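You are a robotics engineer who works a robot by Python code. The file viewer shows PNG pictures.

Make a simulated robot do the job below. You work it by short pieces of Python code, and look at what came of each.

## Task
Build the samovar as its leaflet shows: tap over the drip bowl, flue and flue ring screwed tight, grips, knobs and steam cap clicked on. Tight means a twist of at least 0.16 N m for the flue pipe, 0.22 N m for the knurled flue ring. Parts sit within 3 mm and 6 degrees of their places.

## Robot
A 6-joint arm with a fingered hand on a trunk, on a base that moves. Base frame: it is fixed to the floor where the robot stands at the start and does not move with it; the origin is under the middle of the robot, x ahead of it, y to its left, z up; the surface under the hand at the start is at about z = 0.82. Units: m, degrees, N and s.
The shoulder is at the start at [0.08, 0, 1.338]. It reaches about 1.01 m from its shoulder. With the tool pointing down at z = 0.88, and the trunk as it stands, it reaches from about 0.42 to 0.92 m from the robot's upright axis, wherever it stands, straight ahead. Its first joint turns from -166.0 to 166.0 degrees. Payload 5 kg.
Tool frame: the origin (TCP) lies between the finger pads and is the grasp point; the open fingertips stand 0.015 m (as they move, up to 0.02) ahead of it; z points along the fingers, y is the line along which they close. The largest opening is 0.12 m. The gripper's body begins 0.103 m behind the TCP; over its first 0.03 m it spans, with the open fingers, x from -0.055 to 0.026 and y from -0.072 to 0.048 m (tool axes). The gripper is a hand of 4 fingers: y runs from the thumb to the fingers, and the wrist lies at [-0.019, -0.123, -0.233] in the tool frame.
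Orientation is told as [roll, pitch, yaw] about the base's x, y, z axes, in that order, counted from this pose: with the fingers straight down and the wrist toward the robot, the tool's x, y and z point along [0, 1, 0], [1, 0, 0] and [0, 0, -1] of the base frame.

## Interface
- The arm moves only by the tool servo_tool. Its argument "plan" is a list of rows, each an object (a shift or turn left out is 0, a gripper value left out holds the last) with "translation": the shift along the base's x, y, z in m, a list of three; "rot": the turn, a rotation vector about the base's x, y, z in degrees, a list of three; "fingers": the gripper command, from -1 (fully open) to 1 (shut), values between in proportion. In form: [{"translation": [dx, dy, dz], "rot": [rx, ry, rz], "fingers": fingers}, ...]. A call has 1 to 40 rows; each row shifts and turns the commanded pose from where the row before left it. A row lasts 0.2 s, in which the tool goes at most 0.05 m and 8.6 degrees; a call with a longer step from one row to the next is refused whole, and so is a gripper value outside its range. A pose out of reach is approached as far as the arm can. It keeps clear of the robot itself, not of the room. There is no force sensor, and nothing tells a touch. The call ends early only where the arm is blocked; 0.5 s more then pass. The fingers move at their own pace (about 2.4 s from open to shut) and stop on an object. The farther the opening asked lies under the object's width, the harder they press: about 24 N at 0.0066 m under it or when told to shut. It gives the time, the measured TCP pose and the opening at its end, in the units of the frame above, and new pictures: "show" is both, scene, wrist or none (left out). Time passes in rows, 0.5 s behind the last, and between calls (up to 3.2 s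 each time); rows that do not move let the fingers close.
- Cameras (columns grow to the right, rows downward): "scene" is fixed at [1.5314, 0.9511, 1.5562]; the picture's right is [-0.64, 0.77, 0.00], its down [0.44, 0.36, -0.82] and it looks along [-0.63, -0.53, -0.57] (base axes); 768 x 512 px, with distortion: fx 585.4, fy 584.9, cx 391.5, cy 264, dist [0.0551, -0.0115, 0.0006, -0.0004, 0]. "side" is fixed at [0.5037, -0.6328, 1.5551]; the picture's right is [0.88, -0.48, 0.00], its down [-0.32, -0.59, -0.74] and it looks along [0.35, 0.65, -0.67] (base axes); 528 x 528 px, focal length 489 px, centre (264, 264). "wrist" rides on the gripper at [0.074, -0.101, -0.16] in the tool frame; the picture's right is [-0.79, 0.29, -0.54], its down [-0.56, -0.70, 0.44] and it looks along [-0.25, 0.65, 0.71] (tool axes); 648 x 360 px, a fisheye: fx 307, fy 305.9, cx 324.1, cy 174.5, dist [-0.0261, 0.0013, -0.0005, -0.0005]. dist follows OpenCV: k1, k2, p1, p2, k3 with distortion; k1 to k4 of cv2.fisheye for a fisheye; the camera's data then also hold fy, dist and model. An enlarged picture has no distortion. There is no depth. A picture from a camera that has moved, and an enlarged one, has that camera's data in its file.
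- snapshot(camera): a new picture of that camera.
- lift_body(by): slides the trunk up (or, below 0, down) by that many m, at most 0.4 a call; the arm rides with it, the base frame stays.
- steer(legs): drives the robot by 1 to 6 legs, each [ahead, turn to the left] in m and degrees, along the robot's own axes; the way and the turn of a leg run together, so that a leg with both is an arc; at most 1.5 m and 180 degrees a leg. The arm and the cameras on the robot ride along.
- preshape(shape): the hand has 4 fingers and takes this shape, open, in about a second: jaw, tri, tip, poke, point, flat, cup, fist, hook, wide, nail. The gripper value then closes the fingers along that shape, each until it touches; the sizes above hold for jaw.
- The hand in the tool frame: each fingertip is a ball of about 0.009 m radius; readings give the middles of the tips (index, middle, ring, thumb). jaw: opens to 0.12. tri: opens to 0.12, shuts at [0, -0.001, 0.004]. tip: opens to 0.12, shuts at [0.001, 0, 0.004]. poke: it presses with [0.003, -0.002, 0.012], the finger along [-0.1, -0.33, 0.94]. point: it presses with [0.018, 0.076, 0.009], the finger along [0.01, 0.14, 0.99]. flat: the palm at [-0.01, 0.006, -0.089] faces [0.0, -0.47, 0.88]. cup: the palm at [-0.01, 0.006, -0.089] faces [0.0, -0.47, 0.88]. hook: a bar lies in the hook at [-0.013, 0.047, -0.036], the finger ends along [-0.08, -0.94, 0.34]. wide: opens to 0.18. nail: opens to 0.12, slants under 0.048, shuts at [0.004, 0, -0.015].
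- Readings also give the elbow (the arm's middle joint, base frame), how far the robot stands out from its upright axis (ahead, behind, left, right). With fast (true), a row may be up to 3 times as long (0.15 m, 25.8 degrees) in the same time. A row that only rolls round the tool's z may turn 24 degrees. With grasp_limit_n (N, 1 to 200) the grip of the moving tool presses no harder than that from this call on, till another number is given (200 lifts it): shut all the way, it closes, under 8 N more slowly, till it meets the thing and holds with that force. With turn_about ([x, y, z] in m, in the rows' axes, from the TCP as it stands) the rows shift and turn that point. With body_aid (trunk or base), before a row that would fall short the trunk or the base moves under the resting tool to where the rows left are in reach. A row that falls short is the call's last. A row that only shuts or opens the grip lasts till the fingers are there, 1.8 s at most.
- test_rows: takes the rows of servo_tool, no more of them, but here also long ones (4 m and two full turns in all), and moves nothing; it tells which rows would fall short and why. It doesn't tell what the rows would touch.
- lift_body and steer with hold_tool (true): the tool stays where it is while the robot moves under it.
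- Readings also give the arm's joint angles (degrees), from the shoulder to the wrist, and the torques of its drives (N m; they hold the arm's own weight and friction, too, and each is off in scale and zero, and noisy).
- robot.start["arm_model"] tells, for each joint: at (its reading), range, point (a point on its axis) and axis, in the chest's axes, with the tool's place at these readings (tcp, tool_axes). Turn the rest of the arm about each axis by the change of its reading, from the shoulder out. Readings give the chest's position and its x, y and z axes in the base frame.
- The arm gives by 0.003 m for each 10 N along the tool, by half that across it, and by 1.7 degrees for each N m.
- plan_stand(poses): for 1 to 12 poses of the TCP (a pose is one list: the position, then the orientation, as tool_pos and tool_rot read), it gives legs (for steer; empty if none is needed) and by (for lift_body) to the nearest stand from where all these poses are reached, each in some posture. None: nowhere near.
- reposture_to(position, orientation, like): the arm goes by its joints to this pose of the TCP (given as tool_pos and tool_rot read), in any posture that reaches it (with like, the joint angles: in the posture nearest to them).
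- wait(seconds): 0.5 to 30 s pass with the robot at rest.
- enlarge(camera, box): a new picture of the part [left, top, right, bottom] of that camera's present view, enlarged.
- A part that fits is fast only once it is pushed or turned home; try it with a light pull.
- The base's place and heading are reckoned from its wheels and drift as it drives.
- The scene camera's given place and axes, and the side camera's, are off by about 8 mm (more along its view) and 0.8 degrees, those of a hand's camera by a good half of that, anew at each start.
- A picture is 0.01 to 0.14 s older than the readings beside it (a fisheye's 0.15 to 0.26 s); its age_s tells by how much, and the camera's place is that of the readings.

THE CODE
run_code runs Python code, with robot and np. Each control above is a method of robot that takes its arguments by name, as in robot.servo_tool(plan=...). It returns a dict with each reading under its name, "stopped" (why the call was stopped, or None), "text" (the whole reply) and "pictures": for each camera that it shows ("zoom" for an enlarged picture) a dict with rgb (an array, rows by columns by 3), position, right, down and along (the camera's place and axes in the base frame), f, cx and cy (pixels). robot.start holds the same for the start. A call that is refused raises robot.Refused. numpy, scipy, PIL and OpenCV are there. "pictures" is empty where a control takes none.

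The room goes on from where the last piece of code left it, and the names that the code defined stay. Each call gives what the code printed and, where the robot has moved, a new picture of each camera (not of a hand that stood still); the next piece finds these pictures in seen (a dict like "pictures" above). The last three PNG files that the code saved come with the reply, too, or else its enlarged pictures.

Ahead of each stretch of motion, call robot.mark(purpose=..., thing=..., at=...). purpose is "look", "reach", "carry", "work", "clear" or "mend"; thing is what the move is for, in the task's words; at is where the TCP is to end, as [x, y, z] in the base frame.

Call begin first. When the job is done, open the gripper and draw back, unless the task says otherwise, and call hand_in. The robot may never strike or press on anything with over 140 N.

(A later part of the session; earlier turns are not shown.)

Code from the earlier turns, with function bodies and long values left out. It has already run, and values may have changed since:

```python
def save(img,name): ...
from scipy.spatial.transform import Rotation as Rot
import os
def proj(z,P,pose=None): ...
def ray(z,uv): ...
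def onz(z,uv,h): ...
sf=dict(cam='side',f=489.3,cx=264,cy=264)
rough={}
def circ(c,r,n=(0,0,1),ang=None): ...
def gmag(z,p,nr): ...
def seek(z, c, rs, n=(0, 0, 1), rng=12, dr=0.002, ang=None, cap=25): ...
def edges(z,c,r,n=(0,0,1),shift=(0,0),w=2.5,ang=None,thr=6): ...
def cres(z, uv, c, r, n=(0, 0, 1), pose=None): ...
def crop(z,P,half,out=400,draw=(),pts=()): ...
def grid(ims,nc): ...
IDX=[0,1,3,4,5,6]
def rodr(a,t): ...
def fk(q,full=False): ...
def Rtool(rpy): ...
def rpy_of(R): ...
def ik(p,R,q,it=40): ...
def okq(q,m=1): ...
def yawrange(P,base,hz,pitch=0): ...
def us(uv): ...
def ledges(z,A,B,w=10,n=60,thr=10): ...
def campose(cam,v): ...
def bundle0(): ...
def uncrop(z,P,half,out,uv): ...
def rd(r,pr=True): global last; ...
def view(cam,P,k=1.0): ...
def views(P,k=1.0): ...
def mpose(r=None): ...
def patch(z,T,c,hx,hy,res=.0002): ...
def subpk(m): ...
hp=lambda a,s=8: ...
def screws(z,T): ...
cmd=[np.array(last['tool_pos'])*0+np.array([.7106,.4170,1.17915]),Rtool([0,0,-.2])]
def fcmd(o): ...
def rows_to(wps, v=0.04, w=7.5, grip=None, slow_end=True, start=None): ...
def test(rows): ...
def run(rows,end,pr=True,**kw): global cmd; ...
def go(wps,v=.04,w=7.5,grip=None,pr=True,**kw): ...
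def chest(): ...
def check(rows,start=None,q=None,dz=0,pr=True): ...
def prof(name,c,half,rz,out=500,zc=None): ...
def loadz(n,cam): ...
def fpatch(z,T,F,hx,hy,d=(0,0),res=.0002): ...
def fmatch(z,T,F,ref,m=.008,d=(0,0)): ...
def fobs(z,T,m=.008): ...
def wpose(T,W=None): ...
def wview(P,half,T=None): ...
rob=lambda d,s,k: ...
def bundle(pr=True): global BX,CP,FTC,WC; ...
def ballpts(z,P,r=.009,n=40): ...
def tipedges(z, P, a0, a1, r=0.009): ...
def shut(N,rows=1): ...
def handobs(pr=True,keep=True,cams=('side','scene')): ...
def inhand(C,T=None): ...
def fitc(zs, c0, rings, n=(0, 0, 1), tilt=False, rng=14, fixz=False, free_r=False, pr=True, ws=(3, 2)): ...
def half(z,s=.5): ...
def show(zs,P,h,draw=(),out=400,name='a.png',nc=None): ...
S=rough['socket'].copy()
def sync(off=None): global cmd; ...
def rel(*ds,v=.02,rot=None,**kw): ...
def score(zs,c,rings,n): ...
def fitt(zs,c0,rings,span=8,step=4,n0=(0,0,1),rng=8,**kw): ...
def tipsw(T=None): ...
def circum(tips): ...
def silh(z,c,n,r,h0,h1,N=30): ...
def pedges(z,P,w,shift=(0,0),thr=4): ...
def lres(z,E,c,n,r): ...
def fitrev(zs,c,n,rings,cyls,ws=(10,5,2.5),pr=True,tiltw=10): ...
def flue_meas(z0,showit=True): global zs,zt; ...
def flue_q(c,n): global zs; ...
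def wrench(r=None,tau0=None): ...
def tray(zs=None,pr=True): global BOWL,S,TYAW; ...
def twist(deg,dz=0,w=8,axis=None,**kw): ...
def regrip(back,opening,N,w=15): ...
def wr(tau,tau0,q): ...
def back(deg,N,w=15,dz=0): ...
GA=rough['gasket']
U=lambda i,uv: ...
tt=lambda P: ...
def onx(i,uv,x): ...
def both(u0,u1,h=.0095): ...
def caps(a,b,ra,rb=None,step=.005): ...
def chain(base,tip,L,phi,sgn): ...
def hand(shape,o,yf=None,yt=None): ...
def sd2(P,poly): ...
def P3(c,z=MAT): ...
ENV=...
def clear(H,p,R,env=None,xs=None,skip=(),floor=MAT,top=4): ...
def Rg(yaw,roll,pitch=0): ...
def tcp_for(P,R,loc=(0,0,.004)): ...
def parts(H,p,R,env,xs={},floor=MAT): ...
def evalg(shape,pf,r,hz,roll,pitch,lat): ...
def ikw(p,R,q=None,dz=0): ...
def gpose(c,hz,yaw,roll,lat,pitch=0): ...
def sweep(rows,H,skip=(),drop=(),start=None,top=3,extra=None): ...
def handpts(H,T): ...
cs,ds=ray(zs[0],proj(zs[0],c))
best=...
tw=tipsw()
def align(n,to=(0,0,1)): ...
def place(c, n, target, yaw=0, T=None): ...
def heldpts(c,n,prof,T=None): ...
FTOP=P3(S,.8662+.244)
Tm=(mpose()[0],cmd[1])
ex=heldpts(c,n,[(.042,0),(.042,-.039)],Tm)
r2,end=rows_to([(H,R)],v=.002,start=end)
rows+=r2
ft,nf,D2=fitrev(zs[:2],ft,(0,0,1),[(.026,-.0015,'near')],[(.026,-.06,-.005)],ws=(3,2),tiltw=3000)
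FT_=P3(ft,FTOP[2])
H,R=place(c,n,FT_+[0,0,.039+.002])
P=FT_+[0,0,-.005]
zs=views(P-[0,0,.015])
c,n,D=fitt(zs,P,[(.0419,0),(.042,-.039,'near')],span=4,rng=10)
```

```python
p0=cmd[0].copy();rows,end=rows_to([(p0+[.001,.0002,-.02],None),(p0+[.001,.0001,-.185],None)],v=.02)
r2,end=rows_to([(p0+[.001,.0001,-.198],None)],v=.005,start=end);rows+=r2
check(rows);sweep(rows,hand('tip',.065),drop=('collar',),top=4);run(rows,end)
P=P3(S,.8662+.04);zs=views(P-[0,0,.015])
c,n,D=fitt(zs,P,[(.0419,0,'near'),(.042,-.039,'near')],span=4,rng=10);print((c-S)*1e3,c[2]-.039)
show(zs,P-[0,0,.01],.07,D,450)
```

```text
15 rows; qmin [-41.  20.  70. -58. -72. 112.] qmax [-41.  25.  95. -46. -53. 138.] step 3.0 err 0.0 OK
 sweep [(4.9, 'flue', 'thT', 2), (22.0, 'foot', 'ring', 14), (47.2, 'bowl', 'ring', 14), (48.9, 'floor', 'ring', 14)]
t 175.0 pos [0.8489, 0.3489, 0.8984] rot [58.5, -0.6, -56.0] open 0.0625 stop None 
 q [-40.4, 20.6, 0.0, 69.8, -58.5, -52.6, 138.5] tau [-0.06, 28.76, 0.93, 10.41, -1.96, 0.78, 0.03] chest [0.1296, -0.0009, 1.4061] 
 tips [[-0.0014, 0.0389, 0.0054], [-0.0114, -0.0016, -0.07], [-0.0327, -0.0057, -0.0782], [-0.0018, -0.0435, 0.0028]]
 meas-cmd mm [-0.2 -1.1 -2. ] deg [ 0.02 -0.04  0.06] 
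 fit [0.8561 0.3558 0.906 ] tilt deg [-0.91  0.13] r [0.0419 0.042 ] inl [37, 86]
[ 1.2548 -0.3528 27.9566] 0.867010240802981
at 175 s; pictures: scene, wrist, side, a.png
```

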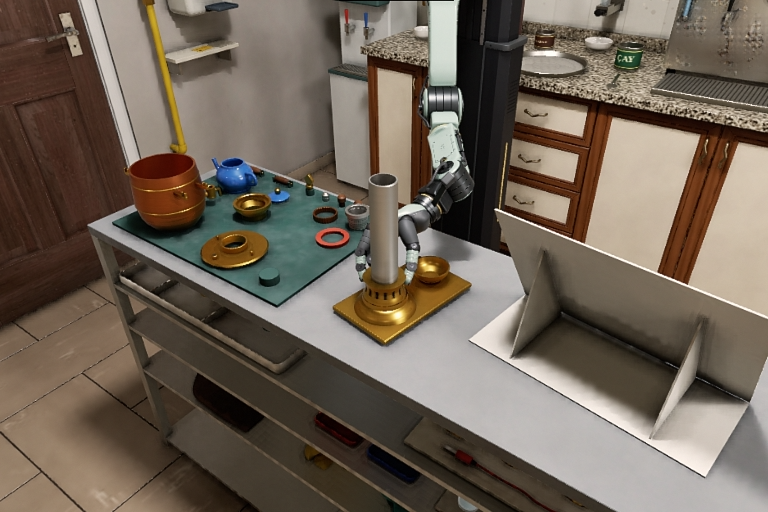

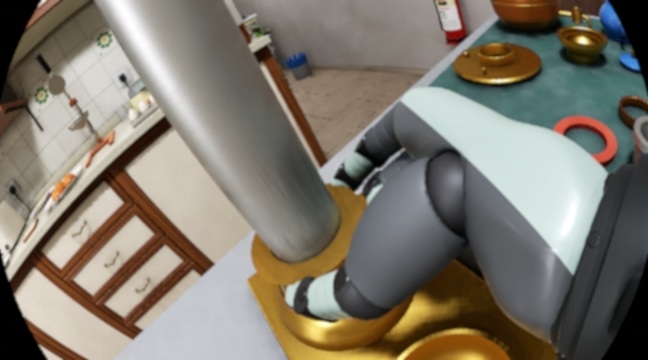

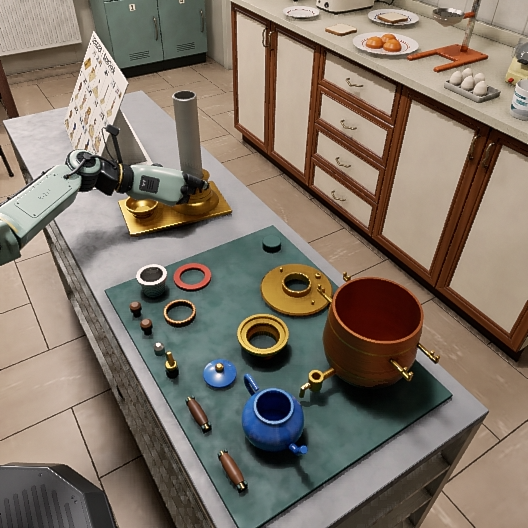

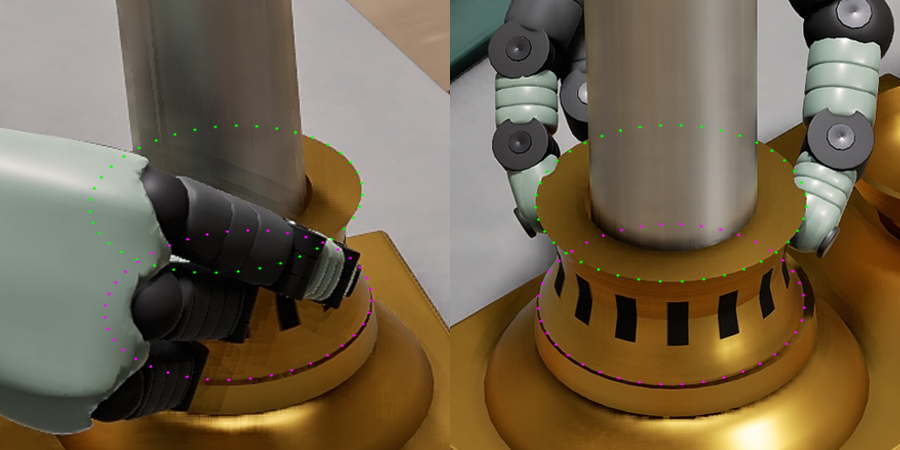

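```python
ENV['collar']=('collar',P3(S,.8662))
for roll in (40,45):
  for yaw in (-70,-60,-50,-40,-30,-15,0,15):
    p,R=gpose(P3(GA),.009,yaw,roll,.003);print(roll,yaw,[x for x in clear(hand('tip',.094),p,R,top=5) if x[1] not in('floor','gasket')][:2],ikw(p,R)[0][IDX].round())
```

```text
40 -70 [(-11.3, 'strainer', 'ringT'), (2.2, 'ring', 'ring')] [-26.  -2. 100. -44. -69. 115.]
40 -60 [(-3.1, 'strainer', 'th'), (0.2, 'ring', 'ring')] [-21.  -5. 103. -36. -59. 102.]
40 -50 [(-9.8, 'strainer', 'th'), (2.3, 'ring', 'ring')] [-15.  -7. 105. -25. -51.  86.]
40 -40 [(-13.6, 'strainer', 'th'), (7.3, 'ring', 'ring')] [ -9.  -7. 105.  -9. -47.  65.]
40 -30 [(-14.3, 'strainer', 'th'), (8.0, 'ring', 'ring')] [ -3.  -6. 104.   9. -47.  43.]
40 -15 [(-13.1, 'strainer', 'th'), (12.4, 'ring', 'ring')] [  5.  -2. 100.  30. -54.  16.]
40 0 [(-2.3, 'strainer', 'thT'), (23.5, 'ring', 'ring')] [ 10.   5.  93.  42. -65.  -3.]
40 15 [(6.7, 'strainer', 'thT'), (18.7, 'ring', 'th')] [ 12.  12.  83.  49. -76. -17.]
45 -70 [(-10.2, 'strainer', 'ringT'), (-1.8, 'ring', 'ring')] [-26.  -4. 100. -47. -64. 121.]
45 -60 [(-7.5, 'strainer', 'th'), (-4.0, 'ring', 'ring')] [-20.  -7. 103. -38. -53. 107.]
45 -50 [(-12.7, 'strainer', 'th'), (-2.4, 'ring', 'ring')] [-14.  -9. 104. -24. -44.  89.]
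45 -40 [(-16.0, 'strainer', 'th'), (3.8, 'ring', 'ring')] [ -7.  -8. 104.  -5. -40.  64.]
45 -30 [(-16.0, 'strainer', 'th'), (3.9, 'ring', 'ring')] [ -0.  -7. 103.  16. -42.  40.]
45 -15 [(-11.8, 'strainer', 'th'), (9.2, 'ring', 'ring')] [  7.  -2.  97.  37. -52.  12.]
45 0 [(-2.3, 'strainer', 'thT'), (21.5, 'ring', 'ring')] [ 11.   5.  89.  48. -65.  -5.]
45 15 [(6.7, 'strainer', 'thT'), (16.2, 'ring', 'th')] [ 13.  13.  79.  54. -76. -19.]
at 175 s; pictures: none, as the robot has not moved
```

```python
G,R=gpose(P3(GA),.009,22,43,.002);print(clear(hand('tip',.094),G,R,top=5))
p0=cmd[0].copy();xh=np.array([np.sin(np.radians(56)),np.cos(np.radians(56)),0])
rows1,e1=rows_to([(p0+[0,0,.012]-xh*.008,None),(p0+[0,0,.04]-xh*.06,Rg(-50,54))],v=.035,grip=.096,slow_end=False)
rows2,end=rows_to([(G+[.02,.08,.085],Rg(-10,46)),(G+[0,.005,.06],R),(G+[0,0,.04],R),(G+[0,0,.018],R)],start=e1,grip=.096)
check(rows1+rows2);sweep(rows1+rows2,hand('tip',.096),top=5)
robot.mark(purpose='clear',thing='vent collar',at=[float(x) for x in e1[0]])
run([{'fingers':fcmd(.096)}]+rows1,e1,pr=False)
robot.mark(purpose='reach',thing='gasket',at=[float(x) for x in G])
run(rows2,end);h=handobs()
P=P3(S,.8662+.04);zs=views(P-[0,0,.015])
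COL,n,D=fitt(zs,P,[(.0419,0,'near'),(.042,-.039,'near')],span=0,rng=10);print((COL-S)*1e3,COL[2]-.039)
z2=views(GA+[0,0,.015]);z2.append(half(wview(GA,.045)))
c,n_,D2=fitc(z2[2:],GA,[(.039,0),(.0273,0)],fixz=True,rng=14);print('wrist sees gasket off',(c-GA)*1e3)
save(grid([crop(z,P-[0,0,.015],.06,350,draw=D) for z in zs]+[crop(z,GA+[0,0,.015],.07,350) for z in z2[1:]],4),'a.png')
```

```text
[(-0.4, 'floor', 'idxT'), (8.0, 'gasket', 'idxT'), (11.8, 'strainer', 'thT'), (14.8, 'ring', 'th'), (47.0, 'lid', 'palm')]
16 rows; qmin [-41.   2.  73. -57. -85. -21.] qmax [ 13.  20. 106.  53. -48. 136.] step 19.0 err 0.0 OK
 sweep [(1.9, 'collar', 'mid', 0), (2.8, 'strainer', 'thT', 14), (13.0, 'flue', 'mid', 0), (16.9, 'gasket', 'idxT', 15), (17.6, 'floor', 'idxT', 15)]
 meas-cmd mm [-0.3 -1.4 -0.1] deg [ 0.35 -0.1  -0.2 ] 
t 180.6 pos [0.7405, 0.0915, 0.8585] rot [43.0, 0.0, 21.9] open 0.096 stop None 
 q [13.2, 16.7, 0.0, 77.6, 53.1, -82.5, -21.8] tau [-0.48, 23.49, 0.54, 9.12, 1.66, 0.5, -0.01] chest [0.1292, -0.0012, 1.4061] 
 tips [[0.0002, 0.0568, 0.005], [-0.0122, -0.0039, -0.0558], [-0.0324, -0.0088, -0.0657], [0.0002, -0.0585, 0.0035]]
 meas-cmd mm [-2.6 -2.6 -1.4] deg [ 0.   0.  -0.1] 
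 hand seen [('side', 0), ('side', 1), ('scene', 0), ('scene', 1)] seen-read mm [ 0.4  0.5 -0.3] seen-cmd [-2.2 -2.1 -1.8]
 fit [0.8567 0.356  0.906 ] tilt deg [-0.39 -0.13] r [0.0419 0.042 ] inl [70, 82]
[ 1.8689 -0.188  27.9787] 0.8670323955946424
 fit [0.7421 0.0974 0.8382] tilt deg [0. 0.] r [0.039  0.0273] inl [96]
wrist sees gasket off [ 0.7431 -1.0582  0.    ]
at 181 s; pictures: scene, wrist, side, a.png
```

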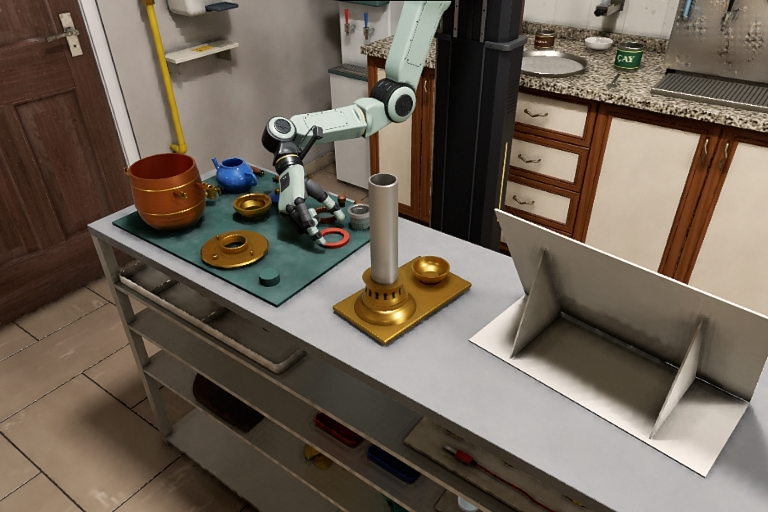

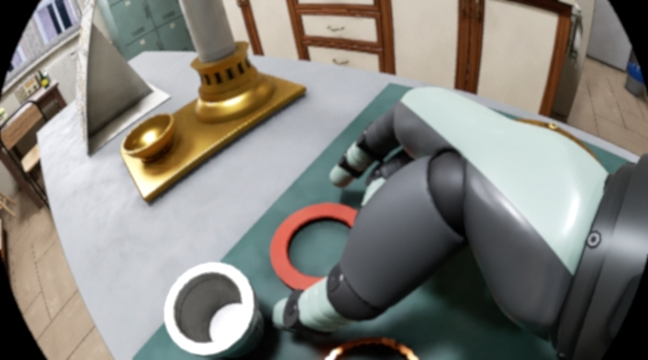

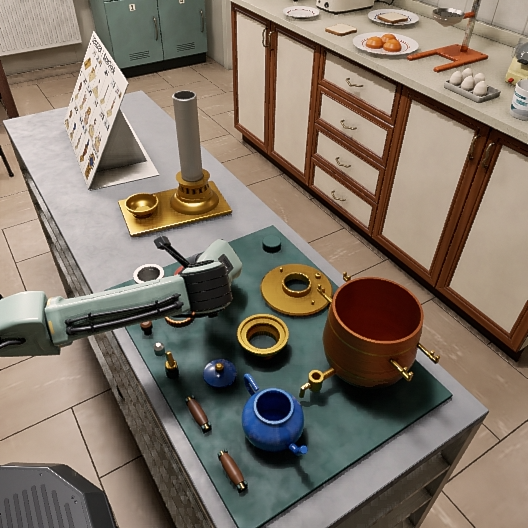

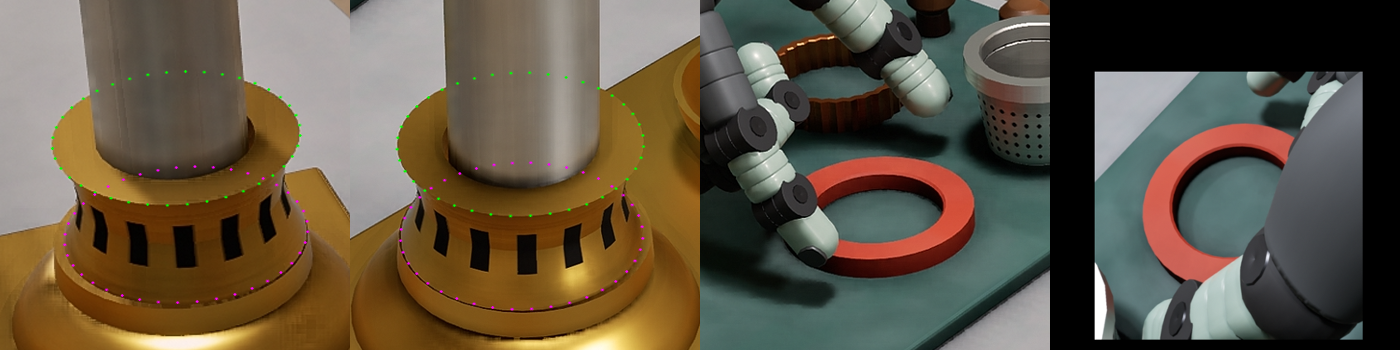

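```python
rel([.0016,.0016,-.010],[0,0,-.0068],v=.005);h=handobs()
Th=(h['T'][0]+h['off'],h['T'][1]);tw=tipsw(Th);print(tw[[0,3]],'mid - gasket',(tw[[0,3]].mean(0)-P3(GA))*1e3)
z2=[view('scene',GA)];show(z2,GA+[0,0,.005],.06,[ballpts(z2[0],p) for p in tw[[0,3]]],450)
```

```text
t 181.9 pos [0.745, 0.0947, 0.8434] rot [43.0, 0.1, 21.9] open 0.096 stop None 
 q [12.8, 17.3, 0.0, 74.3, 53.3, -80.5, -23.7] tau [-0.22, 24.43, 1.24, 8.72, 1.68, 0.32, 0.08] chest [0.1294, -0.0012, 1.4061] 
 tips [[0.0002, 0.0568, 0.005], [-0.0122, -0.0039, -0.0558], [-0.0324, -0.0088, -0.0657], [0.0002, -0.0585, 0.0035]]
 meas-cmd mm [ 0.3 -1.   0.3] deg [-0.04  0.09 -0.1 ] 
 hand seen [('side', 0), ('side', 1), ('scene', 0), ('scene', 1)] seen-read mm [-0.7  0.3  0. ] seen-cmd [-0.4 -0.7  0.3]
[[0.7957 0.1195 0.8398]
 [0.6891 0.0755 0.8411]] mid - gasket [ 1.0686 -0.9751 10.4565]
at 182 s; pictures: scene, wrist, side, a.png
```

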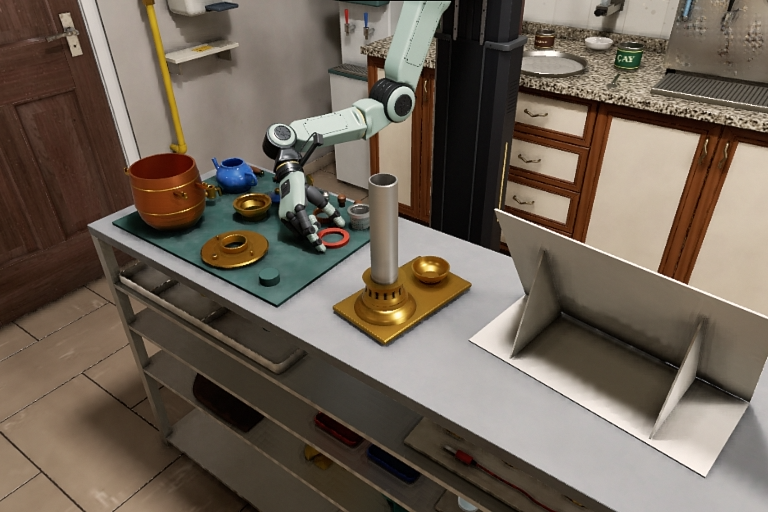

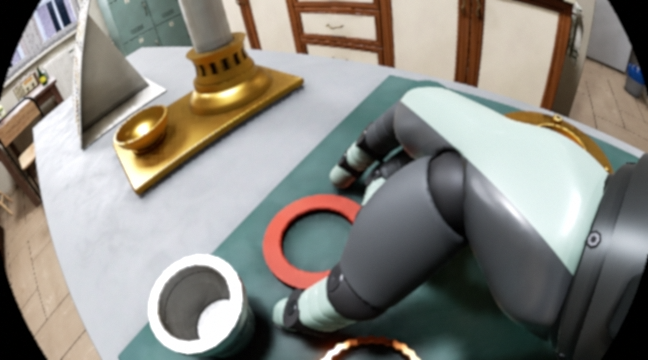

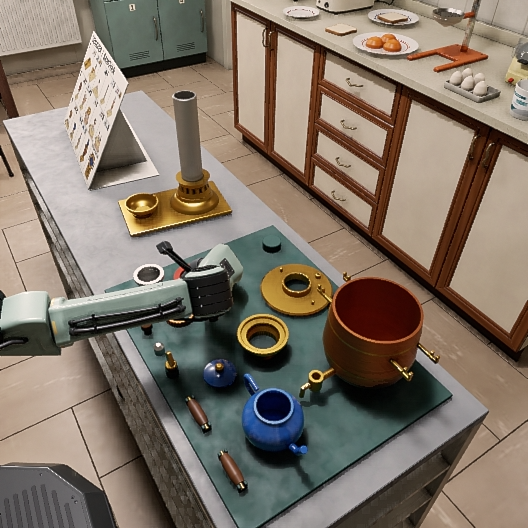

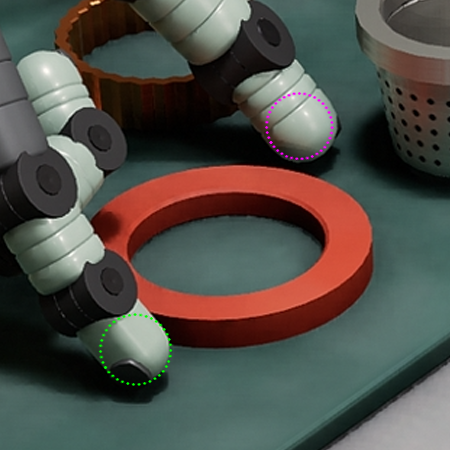

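```python
rel([0,0,-.002],v=.002,pr=False);shut(7)
robot.mark(purpose='carry',thing='gasket',at=[float(S[0]),float(S[1]),.917])
rel([0,0,.006],v=.003,pr=False) if False else None
rows,e1=rows_to([(cmd[0]+[0,0,.005],None)],v=.003);r2,end=rows_to([(cmd[0]+[.008,.004,.055],None)],v=.02,start=e1);run(rows+r2,end)
P=GA+[.008,.004,.053];zs=[view('scene',P),half(wview(P,.05))]
c,n,D=fitt(zs,P,[(.039,0),(.0273,0)],span=8,rng=16);tw=tipsw();print('rel',(c-tw[[0,3]].mean(0))*1e3);show(zs,P,.06,D,400)
```

```text
meas-cmd mm [ 1.2 -0.9  1.5] deg [ 0.   0.  -0.1] 
t 183.3 pos [0.7462, 0.0949, 0.8428] rot [43.0, 0.0, 21.8] open 0.0852 stop None 
 q [12.8, 17.3, 0.0, 74.1, 53.4, -80.4, -24.0] tau [-0.36, 21.76, 0.91, 7.14, 0.74, 0.25, -0.31] chest [0.1309, 0.0001, 1.4068] 
 tips [[0.0, 0.0525, 0.0052], [-0.0122, -0.0039, -0.0558], [-0.0324, -0.0088, -0.0657], [0.0022, -0.0531, 0.0039]]
 meas-cmd mm [ 1.5 -0.8  1.7] deg [-0.   0.  -0.2] 
t 185.2 pos [0.7531, 0.0955, 0.8945] rot [43.0, 0.1, 21.9] open 0.0419 stop None 
 q [12.4, 18.2, 0.0, 81.6, 52.4, -85.1, -17.0] tau [-0.08, 25.62, 1.17, 7.95, 1.89, 0.49, -0.07] chest [0.1303, 0.0007, 1.4068] 
 tips [[0.0003, 0.0291, 0.0048], [-0.0106, -0.005, -0.0556], [-0.0324, -0.0088, -0.0657], [0.0002, -0.0329, 0.0041]]
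 meas-cmd mm [ 0.4 -4.2 -1.6] deg [-0.04  0.09 -0.1 ] 
 fit [0.7575 0.1019 0.892 ] tilt deg [ 1.25 10.49] r [0.039  0.0273] inl [52, 16]
rel [7.3558 4.1164 0.6151]
at 186 s; pictures: scene, wrist, side, a.png
```

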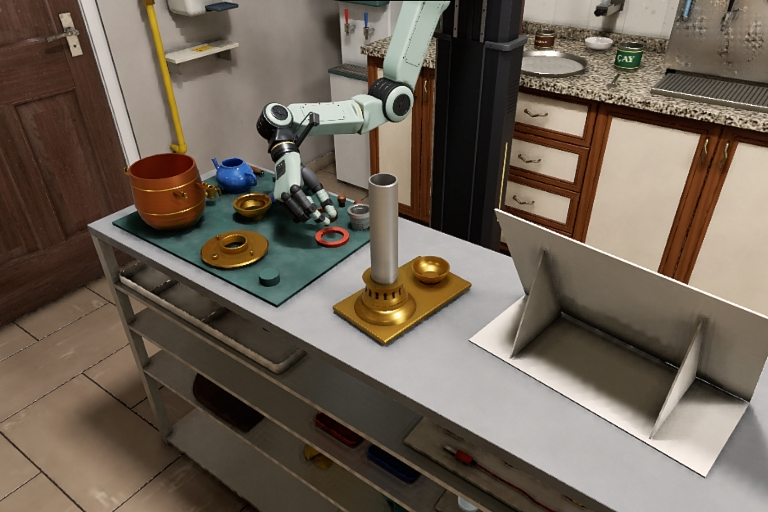

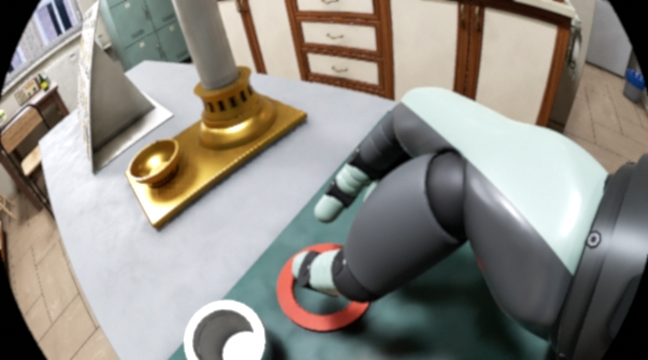

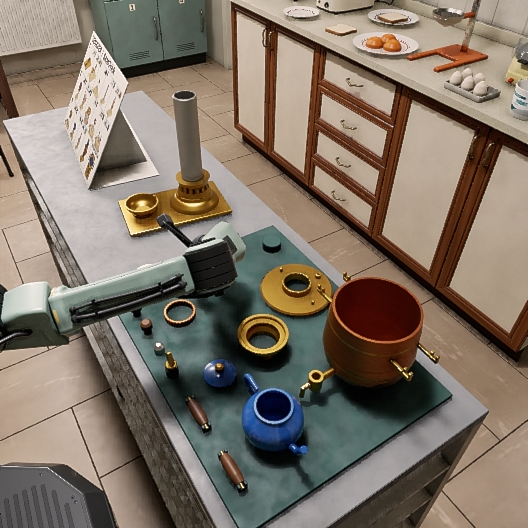

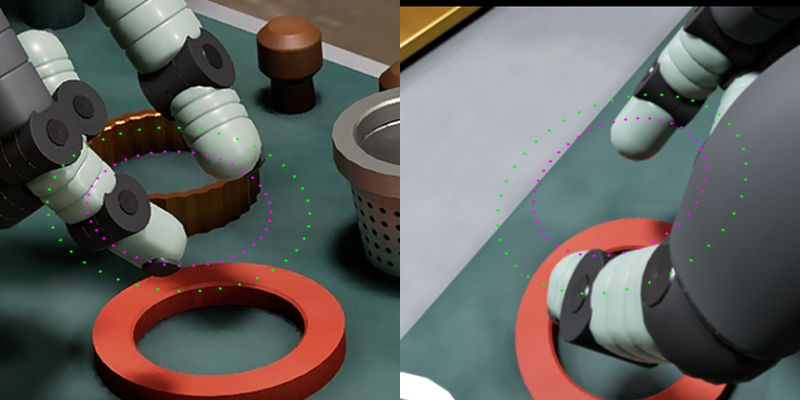

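```python
zs=[view('scene',GA),half(wview(GA,.05))]
GA2,n,D=fitc(zs[:1],GA,[(.039,0),(.0273,0)],fixz=True,rng=20);print((GA2-GA)*1e3);GA=GA2;ENV['gasket']=('gasket',P3(GA))
G,R=gpose(P3(GA),.009,22,43,.0015)
robot.mark(purpose='mend',thing='gasket',at=[float(x) for x in G])
rows,e1=rows_to([(G+[0,0,.03],R),(G+[0,0,.012],R)],v=.012,grip=.092);r2,end=rows_to([(G+[0,0,.0008],R)],v=.005,start=e1,grip=.092)
run([{'fingers':fcmd(.092)}]+rows+r2,end,grasp_limit_n=10);h=handobs()
Th=(h['T'][0]+h['off'],h['T'][1]);tw=tipsw(Th);print(tw[[0,3]],'mid - gasket',(tw[[0,3]].mean(0)-P3(GA))*1e3)
save(np.zeros((8,8,3)),'a.png')
```

```text
fit [0.7386 0.0951 0.8382] tilt deg [-0.  0.] r [0.039  0.0273] inl [179]
[-2.7245 -3.3403 -0.    ]
t 190.4 pos [0.7409, 0.0891, 0.8418] rot [43.1, 0.2, 22.0] open 0.094 stop None 
 q [13.4, 16.9, 0.0, 74.9, 53.3, -81.2, -24.0] tau [-1.04, 22.81, 0.59, 7.89, 1.4, 0.37, -0.12] chest [0.13, 0.0005, 1.4068] 
 tips [[0.0004, 0.0554, 0.0048], [-0.0115, -0.0045, -0.0549], [-0.0334, -0.0095, -0.0658], [-0.0004, -0.0578, 0.0043]]
 meas-cmd mm [ 0.7 -2.1 -0.9] deg [ 0.02  0.22 -0.  ] 
 hand seen [('side', 0), ('side', 1), ('scene', 0), ('scene', 1)] seen-read mm [-1.   0.5  1.9] seen-cmd [-0.3 -1.6  0.9]
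[[0.7899 0.1137 0.8402]
 [0.6853 0.0704 0.8405]] mid - gasket [-0.9984 -3.0616 10.3451]
at 190 s; pictures: scene, wrist, side, a.png
```

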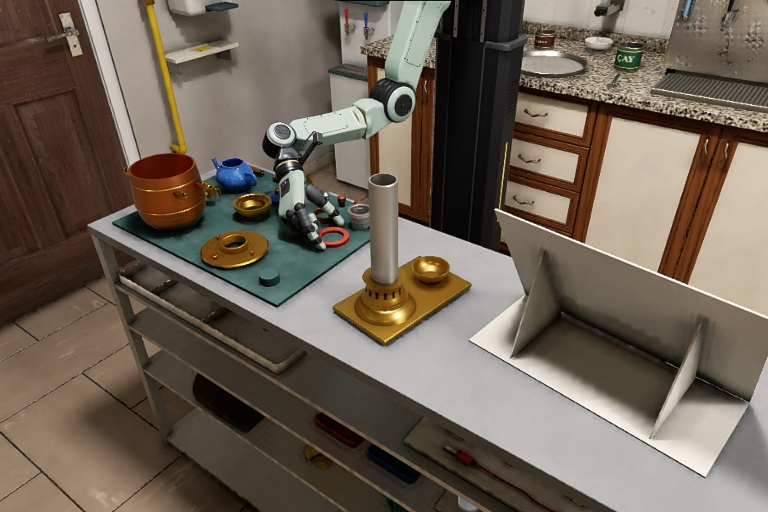

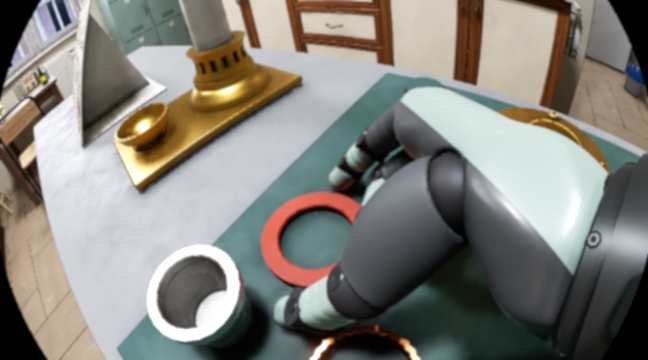

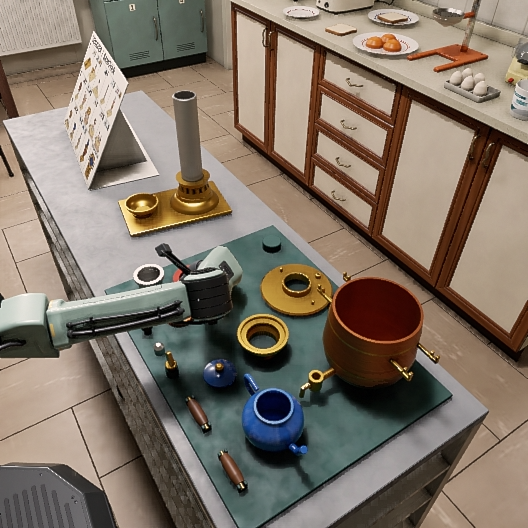

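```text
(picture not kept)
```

```python
run([{'translation':[.001,.001,.0003],'fingers':1.0},{'fingers':1.0},{},{}],[cmd[0]+[.001,.001,.0003],cmd[1]],grasp_limit_n=10)
zs=[view('scene',GA),half(wview(GA,.05))];c,n,D=fitt(zs,GA,[(.039,0),(.0273,0)],span=4,rng=16);tw=tipsw();print('rel',(c-tw[[0,3]].mean(0))*1e3);show(zs,GA,.06,D,400)
```

```text
t 191.4 pos [0.7404, 0.0904, 0.8439] rot [43.2, 0.0, 22.0] open 0.0694 stop None 
 q [13.4, 16.9, 0.0, 74.8, 53.4, -81.0, -24.0] tau [0.13, 21.82, 0.41, 7.88, 0.96, 0.56, -0.22] chest [0.1298, 0.0007, 1.4068] 
 tips [[0.0015, 0.0436, 0.005], [-0.0113, -0.0031, -0.0676], [-0.0328, -0.0079, -0.0753], [0.0011, -0.0454, 0.0042]]
 meas-cmd mm [-0.8 -1.8  0.9] deg [ 0.19  0.07 -0.  ] 
 fit [0.7379 0.0947 0.8376] tilt deg [-0.16 -1.77] r [0.039  0.0273] inl [96, 56]
rel [-0.107   0.8822 -3.7981]
at 191 s; pictures: scene, wrist, side, a.png
```

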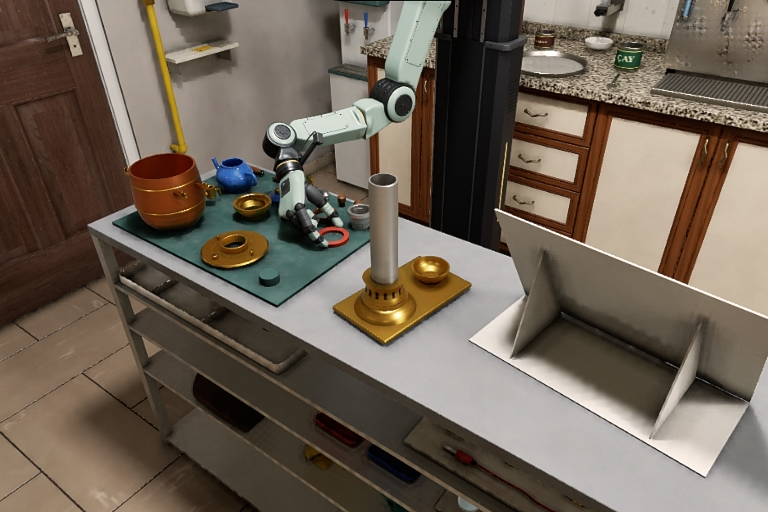

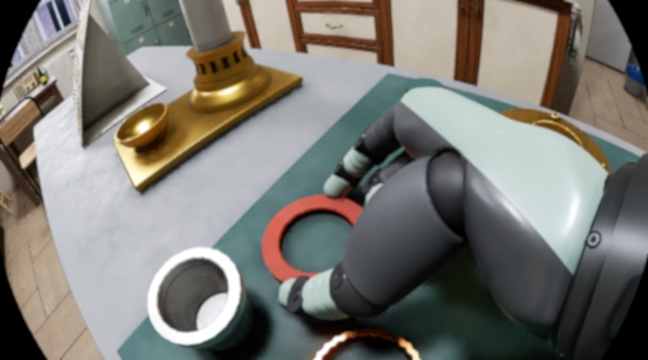

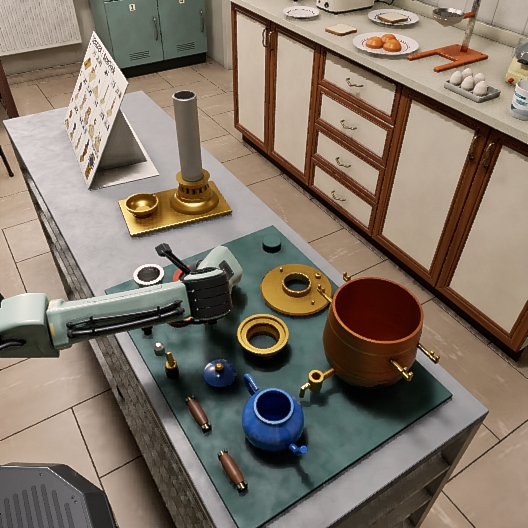

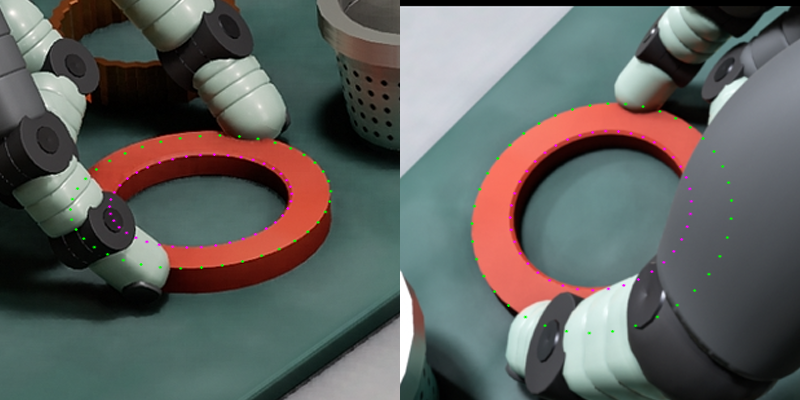

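```python
robot.mark(purpose='carry',thing='gasket',at=[float(S[0]),float(S[1]),.917])
rel([0.001,0,.016],v=.004)
P=GA+[0,0,.013];zs=[view('scene',P),half(wview(P,.05))];c,n,D=fitt(zs,P,[(.039,0),(.0273,0)],span=8,rng=16);tw=tipsw();print('rel',(c-tw[[0,3]].mean(0))*1e3);show(zs,P,.06,D,400)
```

```text
t 192.8 pos [0.7415, 0.0893, 0.8579] rot [43.0, 0.1, 21.9] open 0.0688 stop None 
 q [13.3, 16.8, 0.0, 77.5, 53.0, -82.4, -21.9] tau [0.1, 24.21, 0.72, 8.24, 1.84, 0.32, 0.06] chest [0.1303, 0.0007, 1.4068] 
 tips [[-0.0001, 0.043, 0.0045], [-0.0106, -0.0024, -0.0706], [-0.0325, -0.005, -0.0784], [0.0009, -0.0452, 0.0036]]
 meas-cmd mm [-0.7 -2.9 -1.1] deg [-0.04  0.09 -0.1 ] 
 fit [0.7394 0.0934 0.8507] tilt deg [-1.92  0.13] r [0.039  0.0273] inl [110, 86]
rel [ 0.0794  1.6971 -4.5559]
at 193 s; pictures: scene, wrist, side, a.png
```

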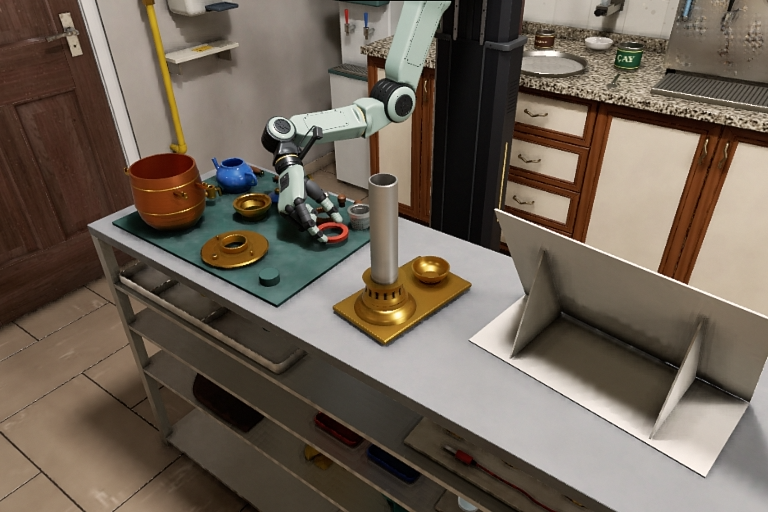

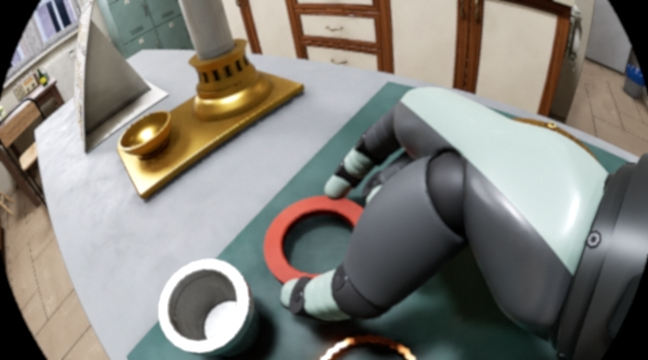

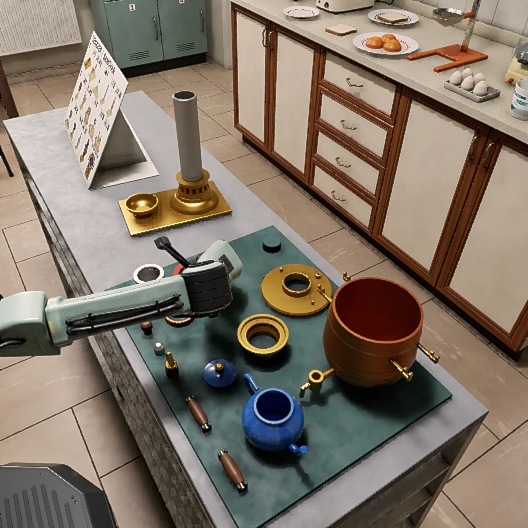

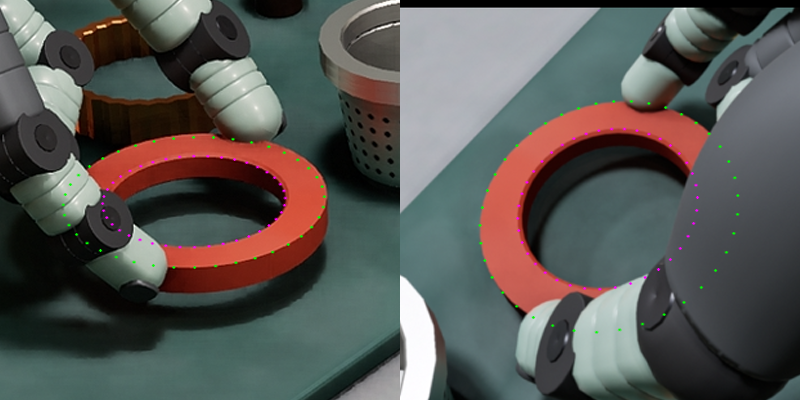

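```python
c1=c.copy();rd(robot.wait(seconds=2.0))
zs=[view('scene',P),half(wview(P,.05))];c,n,D=fitc(zs,c,[(.039,0),(.0273,0)],n=n,tilt=True,rng=5);print((c-c1)*1e3);save(np.zeros((8,8,3)),'a.png')
```

```text
t 194.8 pos [0.7414, 0.0892, 0.8578] rot [43.1, 0.1, 21.9] open 0.0678 stop None 
 q [13.3, 16.8, 0.0, 77.4, 53.1, -82.4, -22.0] tau [-0.12, 24.43, 1.26, 8.54, 1.9, 0.36, -0.01] chest [0.1303, 0.0007, 1.4068] 
 tips [[-0.0001, 0.043, 0.0045], [-0.0106, -0.0024, -0.0706], [-0.0325, -0.005, -0.0784], [0.0008, -0.045, 0.0042]]
 fit [0.7391 0.0937 0.851 ] tilt deg [-1.22 -0.04] r [0.039  0.0273] inl [112, 61]
[-0.2949  0.3086  0.3381]
at 195 s; pictures: scene, wrist, side, a.png
```

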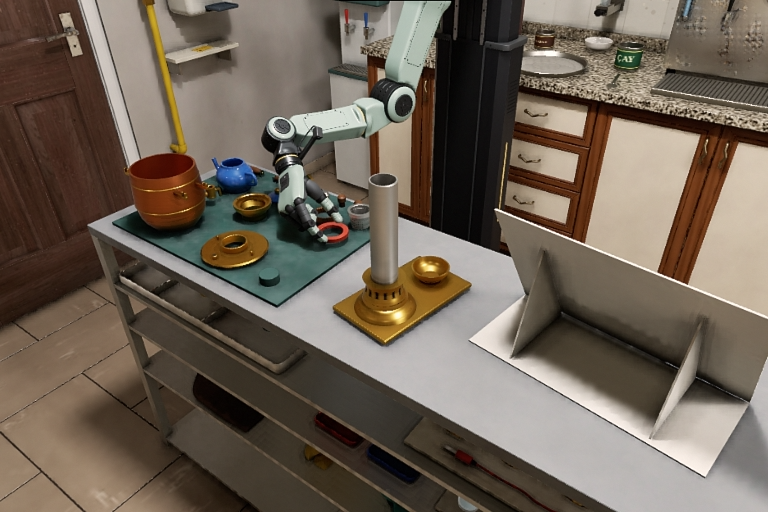

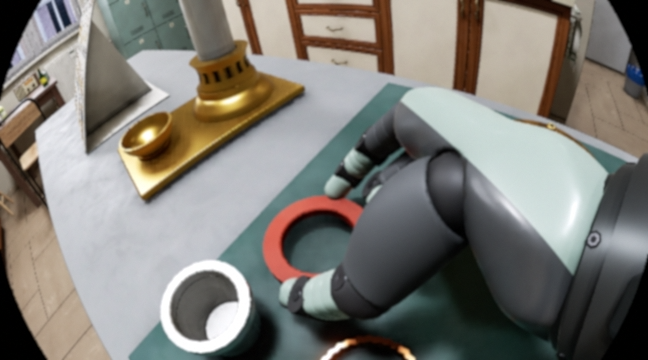

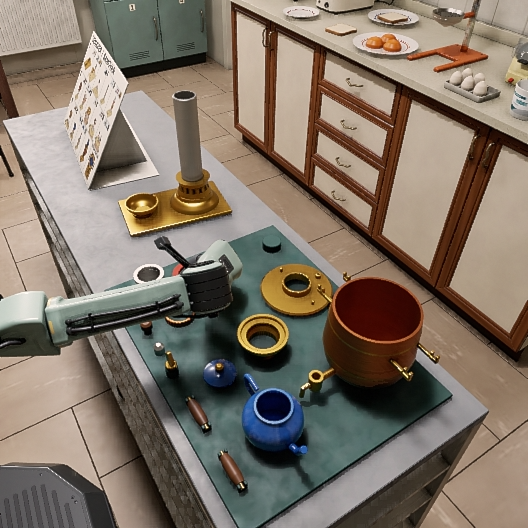

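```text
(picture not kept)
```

```python
fz=sorted([int(f.split('_')[0]) for f in os.listdir('pics') if f.endswith('zoom.png')])[-4:]
A_,B_=loadz(fz[0],'scene'),loadz(fz[2],'scene');print(A_['rgb'].shape,B_['rgb'].shape,A_['cx'],B_['cx'])
for z in (A_,B_): o=fitc([z],c,[(.039,0),(.0273,0)],n=n,tilt=True,rng=4,fixz=True,ws=(3,2,2))
a_,b_=crop(A_,c,.06,450),crop(B_,c,.06,450)
save(np.hstack([b_,np.clip(128+2*(a_.astype(int)-b_),0,255)]),'a.png')
```

```text
(512, 768, 3) (512, 768, 3) 746.8 746.8
 fit [0.7399 0.0941 0.851 ] tilt deg [-2.03 -0.27] r [0.039  0.0273] inl [109]
 fit [0.7392 0.094  0.851 ] tilt deg [-1.26 -0.39] r [0.039  0.0273] inl [113]
at 195 s; pictures: a.png
```

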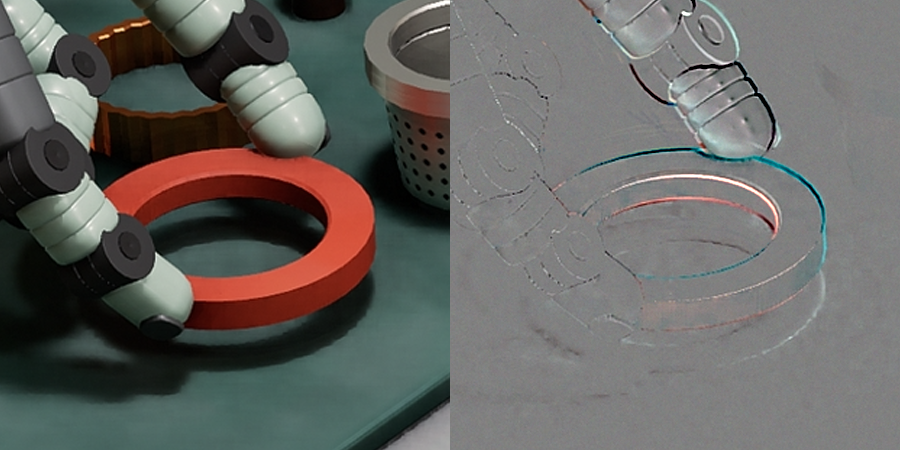

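```python
Tm=(mpose()[0],cmd[1]);n=np.array([-.015,-.005,1.]);n/=np.linalg.norm(n)
H,R=place(c,n,FT_+[0,0,.008+.008],yaw=-72,T=Tm);print(rpy_of(R))
ex=heldpts(c,n,[(.039,0),(.039,-.008)],Tm)
Rm=lambda y:Rot.from_euler('z',y,degrees=True).as_matrix()@R
rows,end=rows_to([(cmd[0]+[.008,.01,.05],Rm(68)),(H+[-.035,-.13,-.01],Rm(20)),(H+[-.01,-.045,.014],Rm(3)),(H+[0,0,.013],R),(H+[0,0,.004],R)],v=.028,w=6)
r2,end=rows_to([(H,R)],v=.002,start=end);rows+=r2
check(rows);sweep(rows,hand('tip',.07),drop=('gasket',),extra=ex);run(rows,end);h=handobs()
P=FT_+[0,0,.016];zs=views(P);zs.append(half(wview(P,.05)))
c,n,D=fitt(zs[:2],P,[(.039,0),(.0273,0),(.039,-.0075,'near')],span=8,rng=14)
print('bottom offset',(c-n*.0075-FT_)*1e3)
show(zs,P,.06,D,450)
```

```text
[ 43.0563   0.9041 -49.9996]
22 rows; qmin [-38.  13.  81. -35. -90. -19.] qmax [ 13.  36. 118.  52. -78.  90.] step 8.0 err 0.0 OK
 sweep [(10.0, 'strainer', 'thT', 0), (14.8, 'flue', 'held', 21), (20.2, 'floor', 'held', 0)]
t 199.5 pos [0.8522, 0.3524, 1.1324] rot [43.1, 0.9, -50.3] open 0.0 stop None 
 q [-37.9, 35.0, 0.0, 96.4, -35.0, -88.2, 90.4] tau [-0.3, 32.0, 0.82, 7.4, -1.18, 1.26, -0.01] chest [0.1303, 0.001, 1.4068] 
 tips [[0.0031, 0.0048, 0.0049], [-0.0105, -0.0027, -0.0687], [-0.0326, -0.0054, -0.0774], [-0.0006, -0.0085, 0.0027]]
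 meas-cmd mm [ 0.4 -0.5 -0.6] deg [ 0.02 -0.04 -0.3 ] 
 hand seen [('side', 0), ('side', 1)] seen-read mm [-1.6  0.2 -0.7] seen-cmd [-1.2 -0.3 -1.3]
 fit [0.8531 0.3611 1.1301] tilt deg [-9.26  7.47] r [0.039  0.0273 0.039 ] inl [47, 20]
bottom offset [-0.9644  3.6073 12.5967]
at 200 s; pictures: scene, wrist, side, a.png
```

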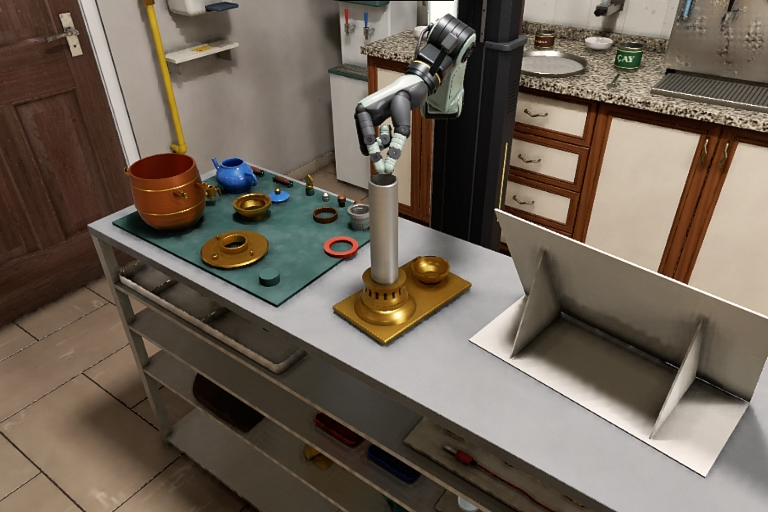

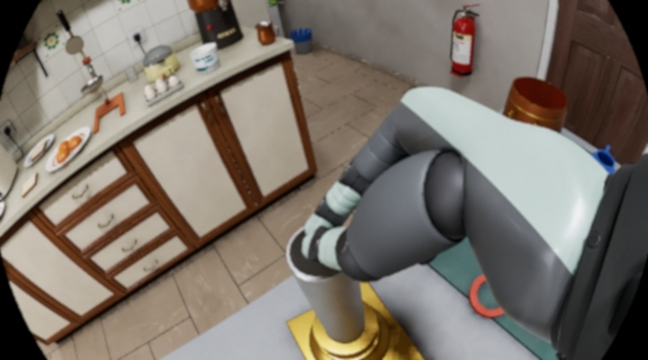

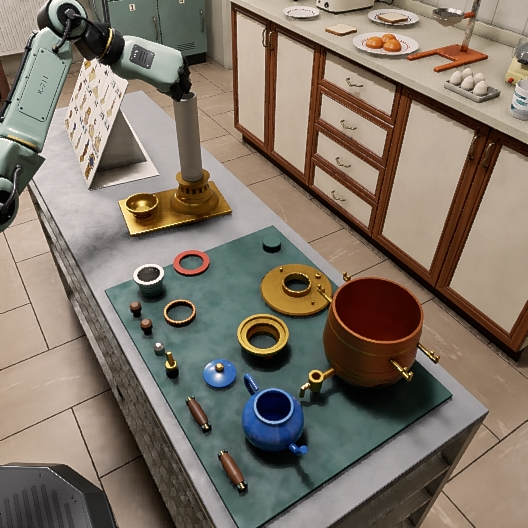

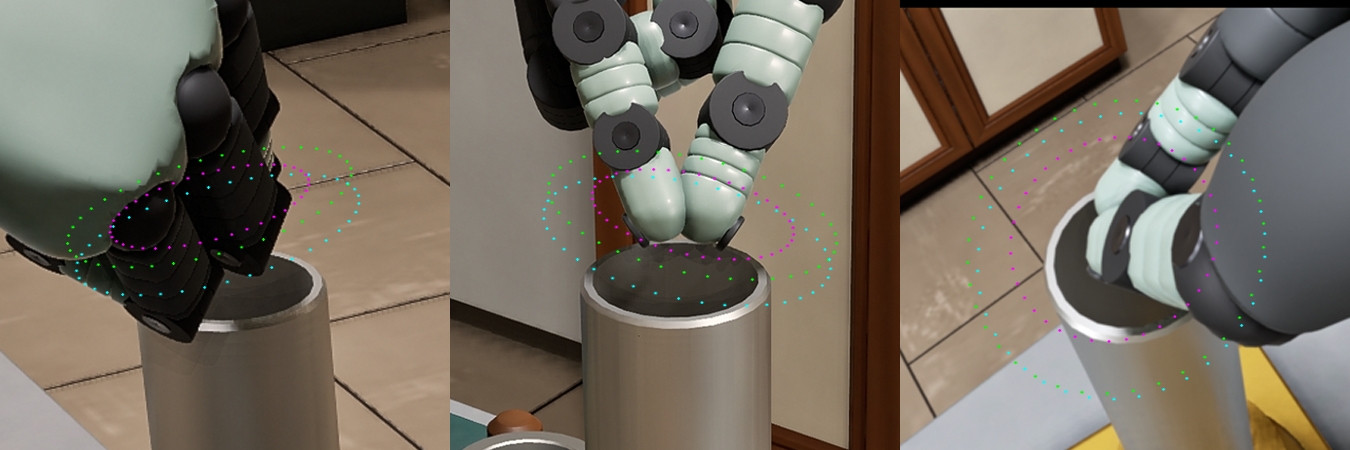

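```python
g0=onz(sf,(192,262),.838);zs=views(g0)
GA,n,D=fitt(zs,g0,[(.039,0),(.0273,0)],span=0,rng=20)
for th in (.007,.0075,.008,.0085,.009): print(th,round(score(zs,GA,[(.039,-th)],n),2))
z2=views(rough['strainer']);ST,n2,D2=fitt(z2,rough['strainer']+[-.002,.003,0],[(.0299,0),(.0232,0)],span=0,rng=24);print('strainer moved',(ST-rough['strainer'])*1e3)
save(grid([crop(z,GA,.06,450,draw=D+[circ(GA-[0,0,.008],.039)[::3]]) for z in zs],2),'a.png')
ENV['gasket']=('gasket',P3(GA));ENV['strainer']=('strainer',P3(ST))
for yaw in (-80,-70,-60,-50,-40,-20,0,20):
    p,R=gpose(P3(GA),.009,yaw,42,.002);print(yaw,[x for x in clear(hand('tip',.088),p,R,top=5) if x[1] not in('floor','gasket')][:2],ikw(p,R)[0][IDX].round())
```

```text
fit [0.7566 0.1407 0.8382] tilt deg [-0.03  0.05] r [0.039  0.0273] inl [174, 166]
0.007 6.15
0.0075 7.52
0.008 9.14
0.0085 9.67
0.009 10.14
 fit [0.6539 0.1068 0.8752] tilt deg [-0.05  0.03] r [0.0299 0.0232] inl [221, 159]
strainer moved [-4.5665  3.7337  0.0473]
-80 [(-12.0, 'strainer', 'ring'), (45.8, 'ring', 'ring')] [-34.   6.  90. -51. -79. 131.]
-70 [(-2.3, 'strainer', 'ringT'), (36.0, 'ring', 'ring')] [-30.   2.  95. -47. -70. 121.]
-60 [(-2.5, 'strainer', 'ringT'), (30.3, 'ring', 'ring')] [-26.  -2.  99. -40. -60. 109.]
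-50 [(3.3, 'strainer', 'ringT'), (29.3, 'ring', 'ring')] [-21.  -4. 101. -30. -51.  94.]
-40 [(9.3, 'strainer', 'th'), (32.5, 'ring', 'palm')] [-15.  -4. 101. -15. -45.  74.]
-20 [(2.0, 'strainer', 'th'), (40.5, 'ring', 'palm')] [ -3.  -1.  98.  21. -47.  31.]
0 [(6.4, 'strainer', 'th'), (50.2, 'ring', 'palm')] [  4.   6.  90.  42. -60.   1.]
20 [(19.4, 'strainer', 'th'), (52.3, 'ring', 'th')] [  7.  17.  76.  51. -75. -19.]
at 200 s; pictures: a.png
```

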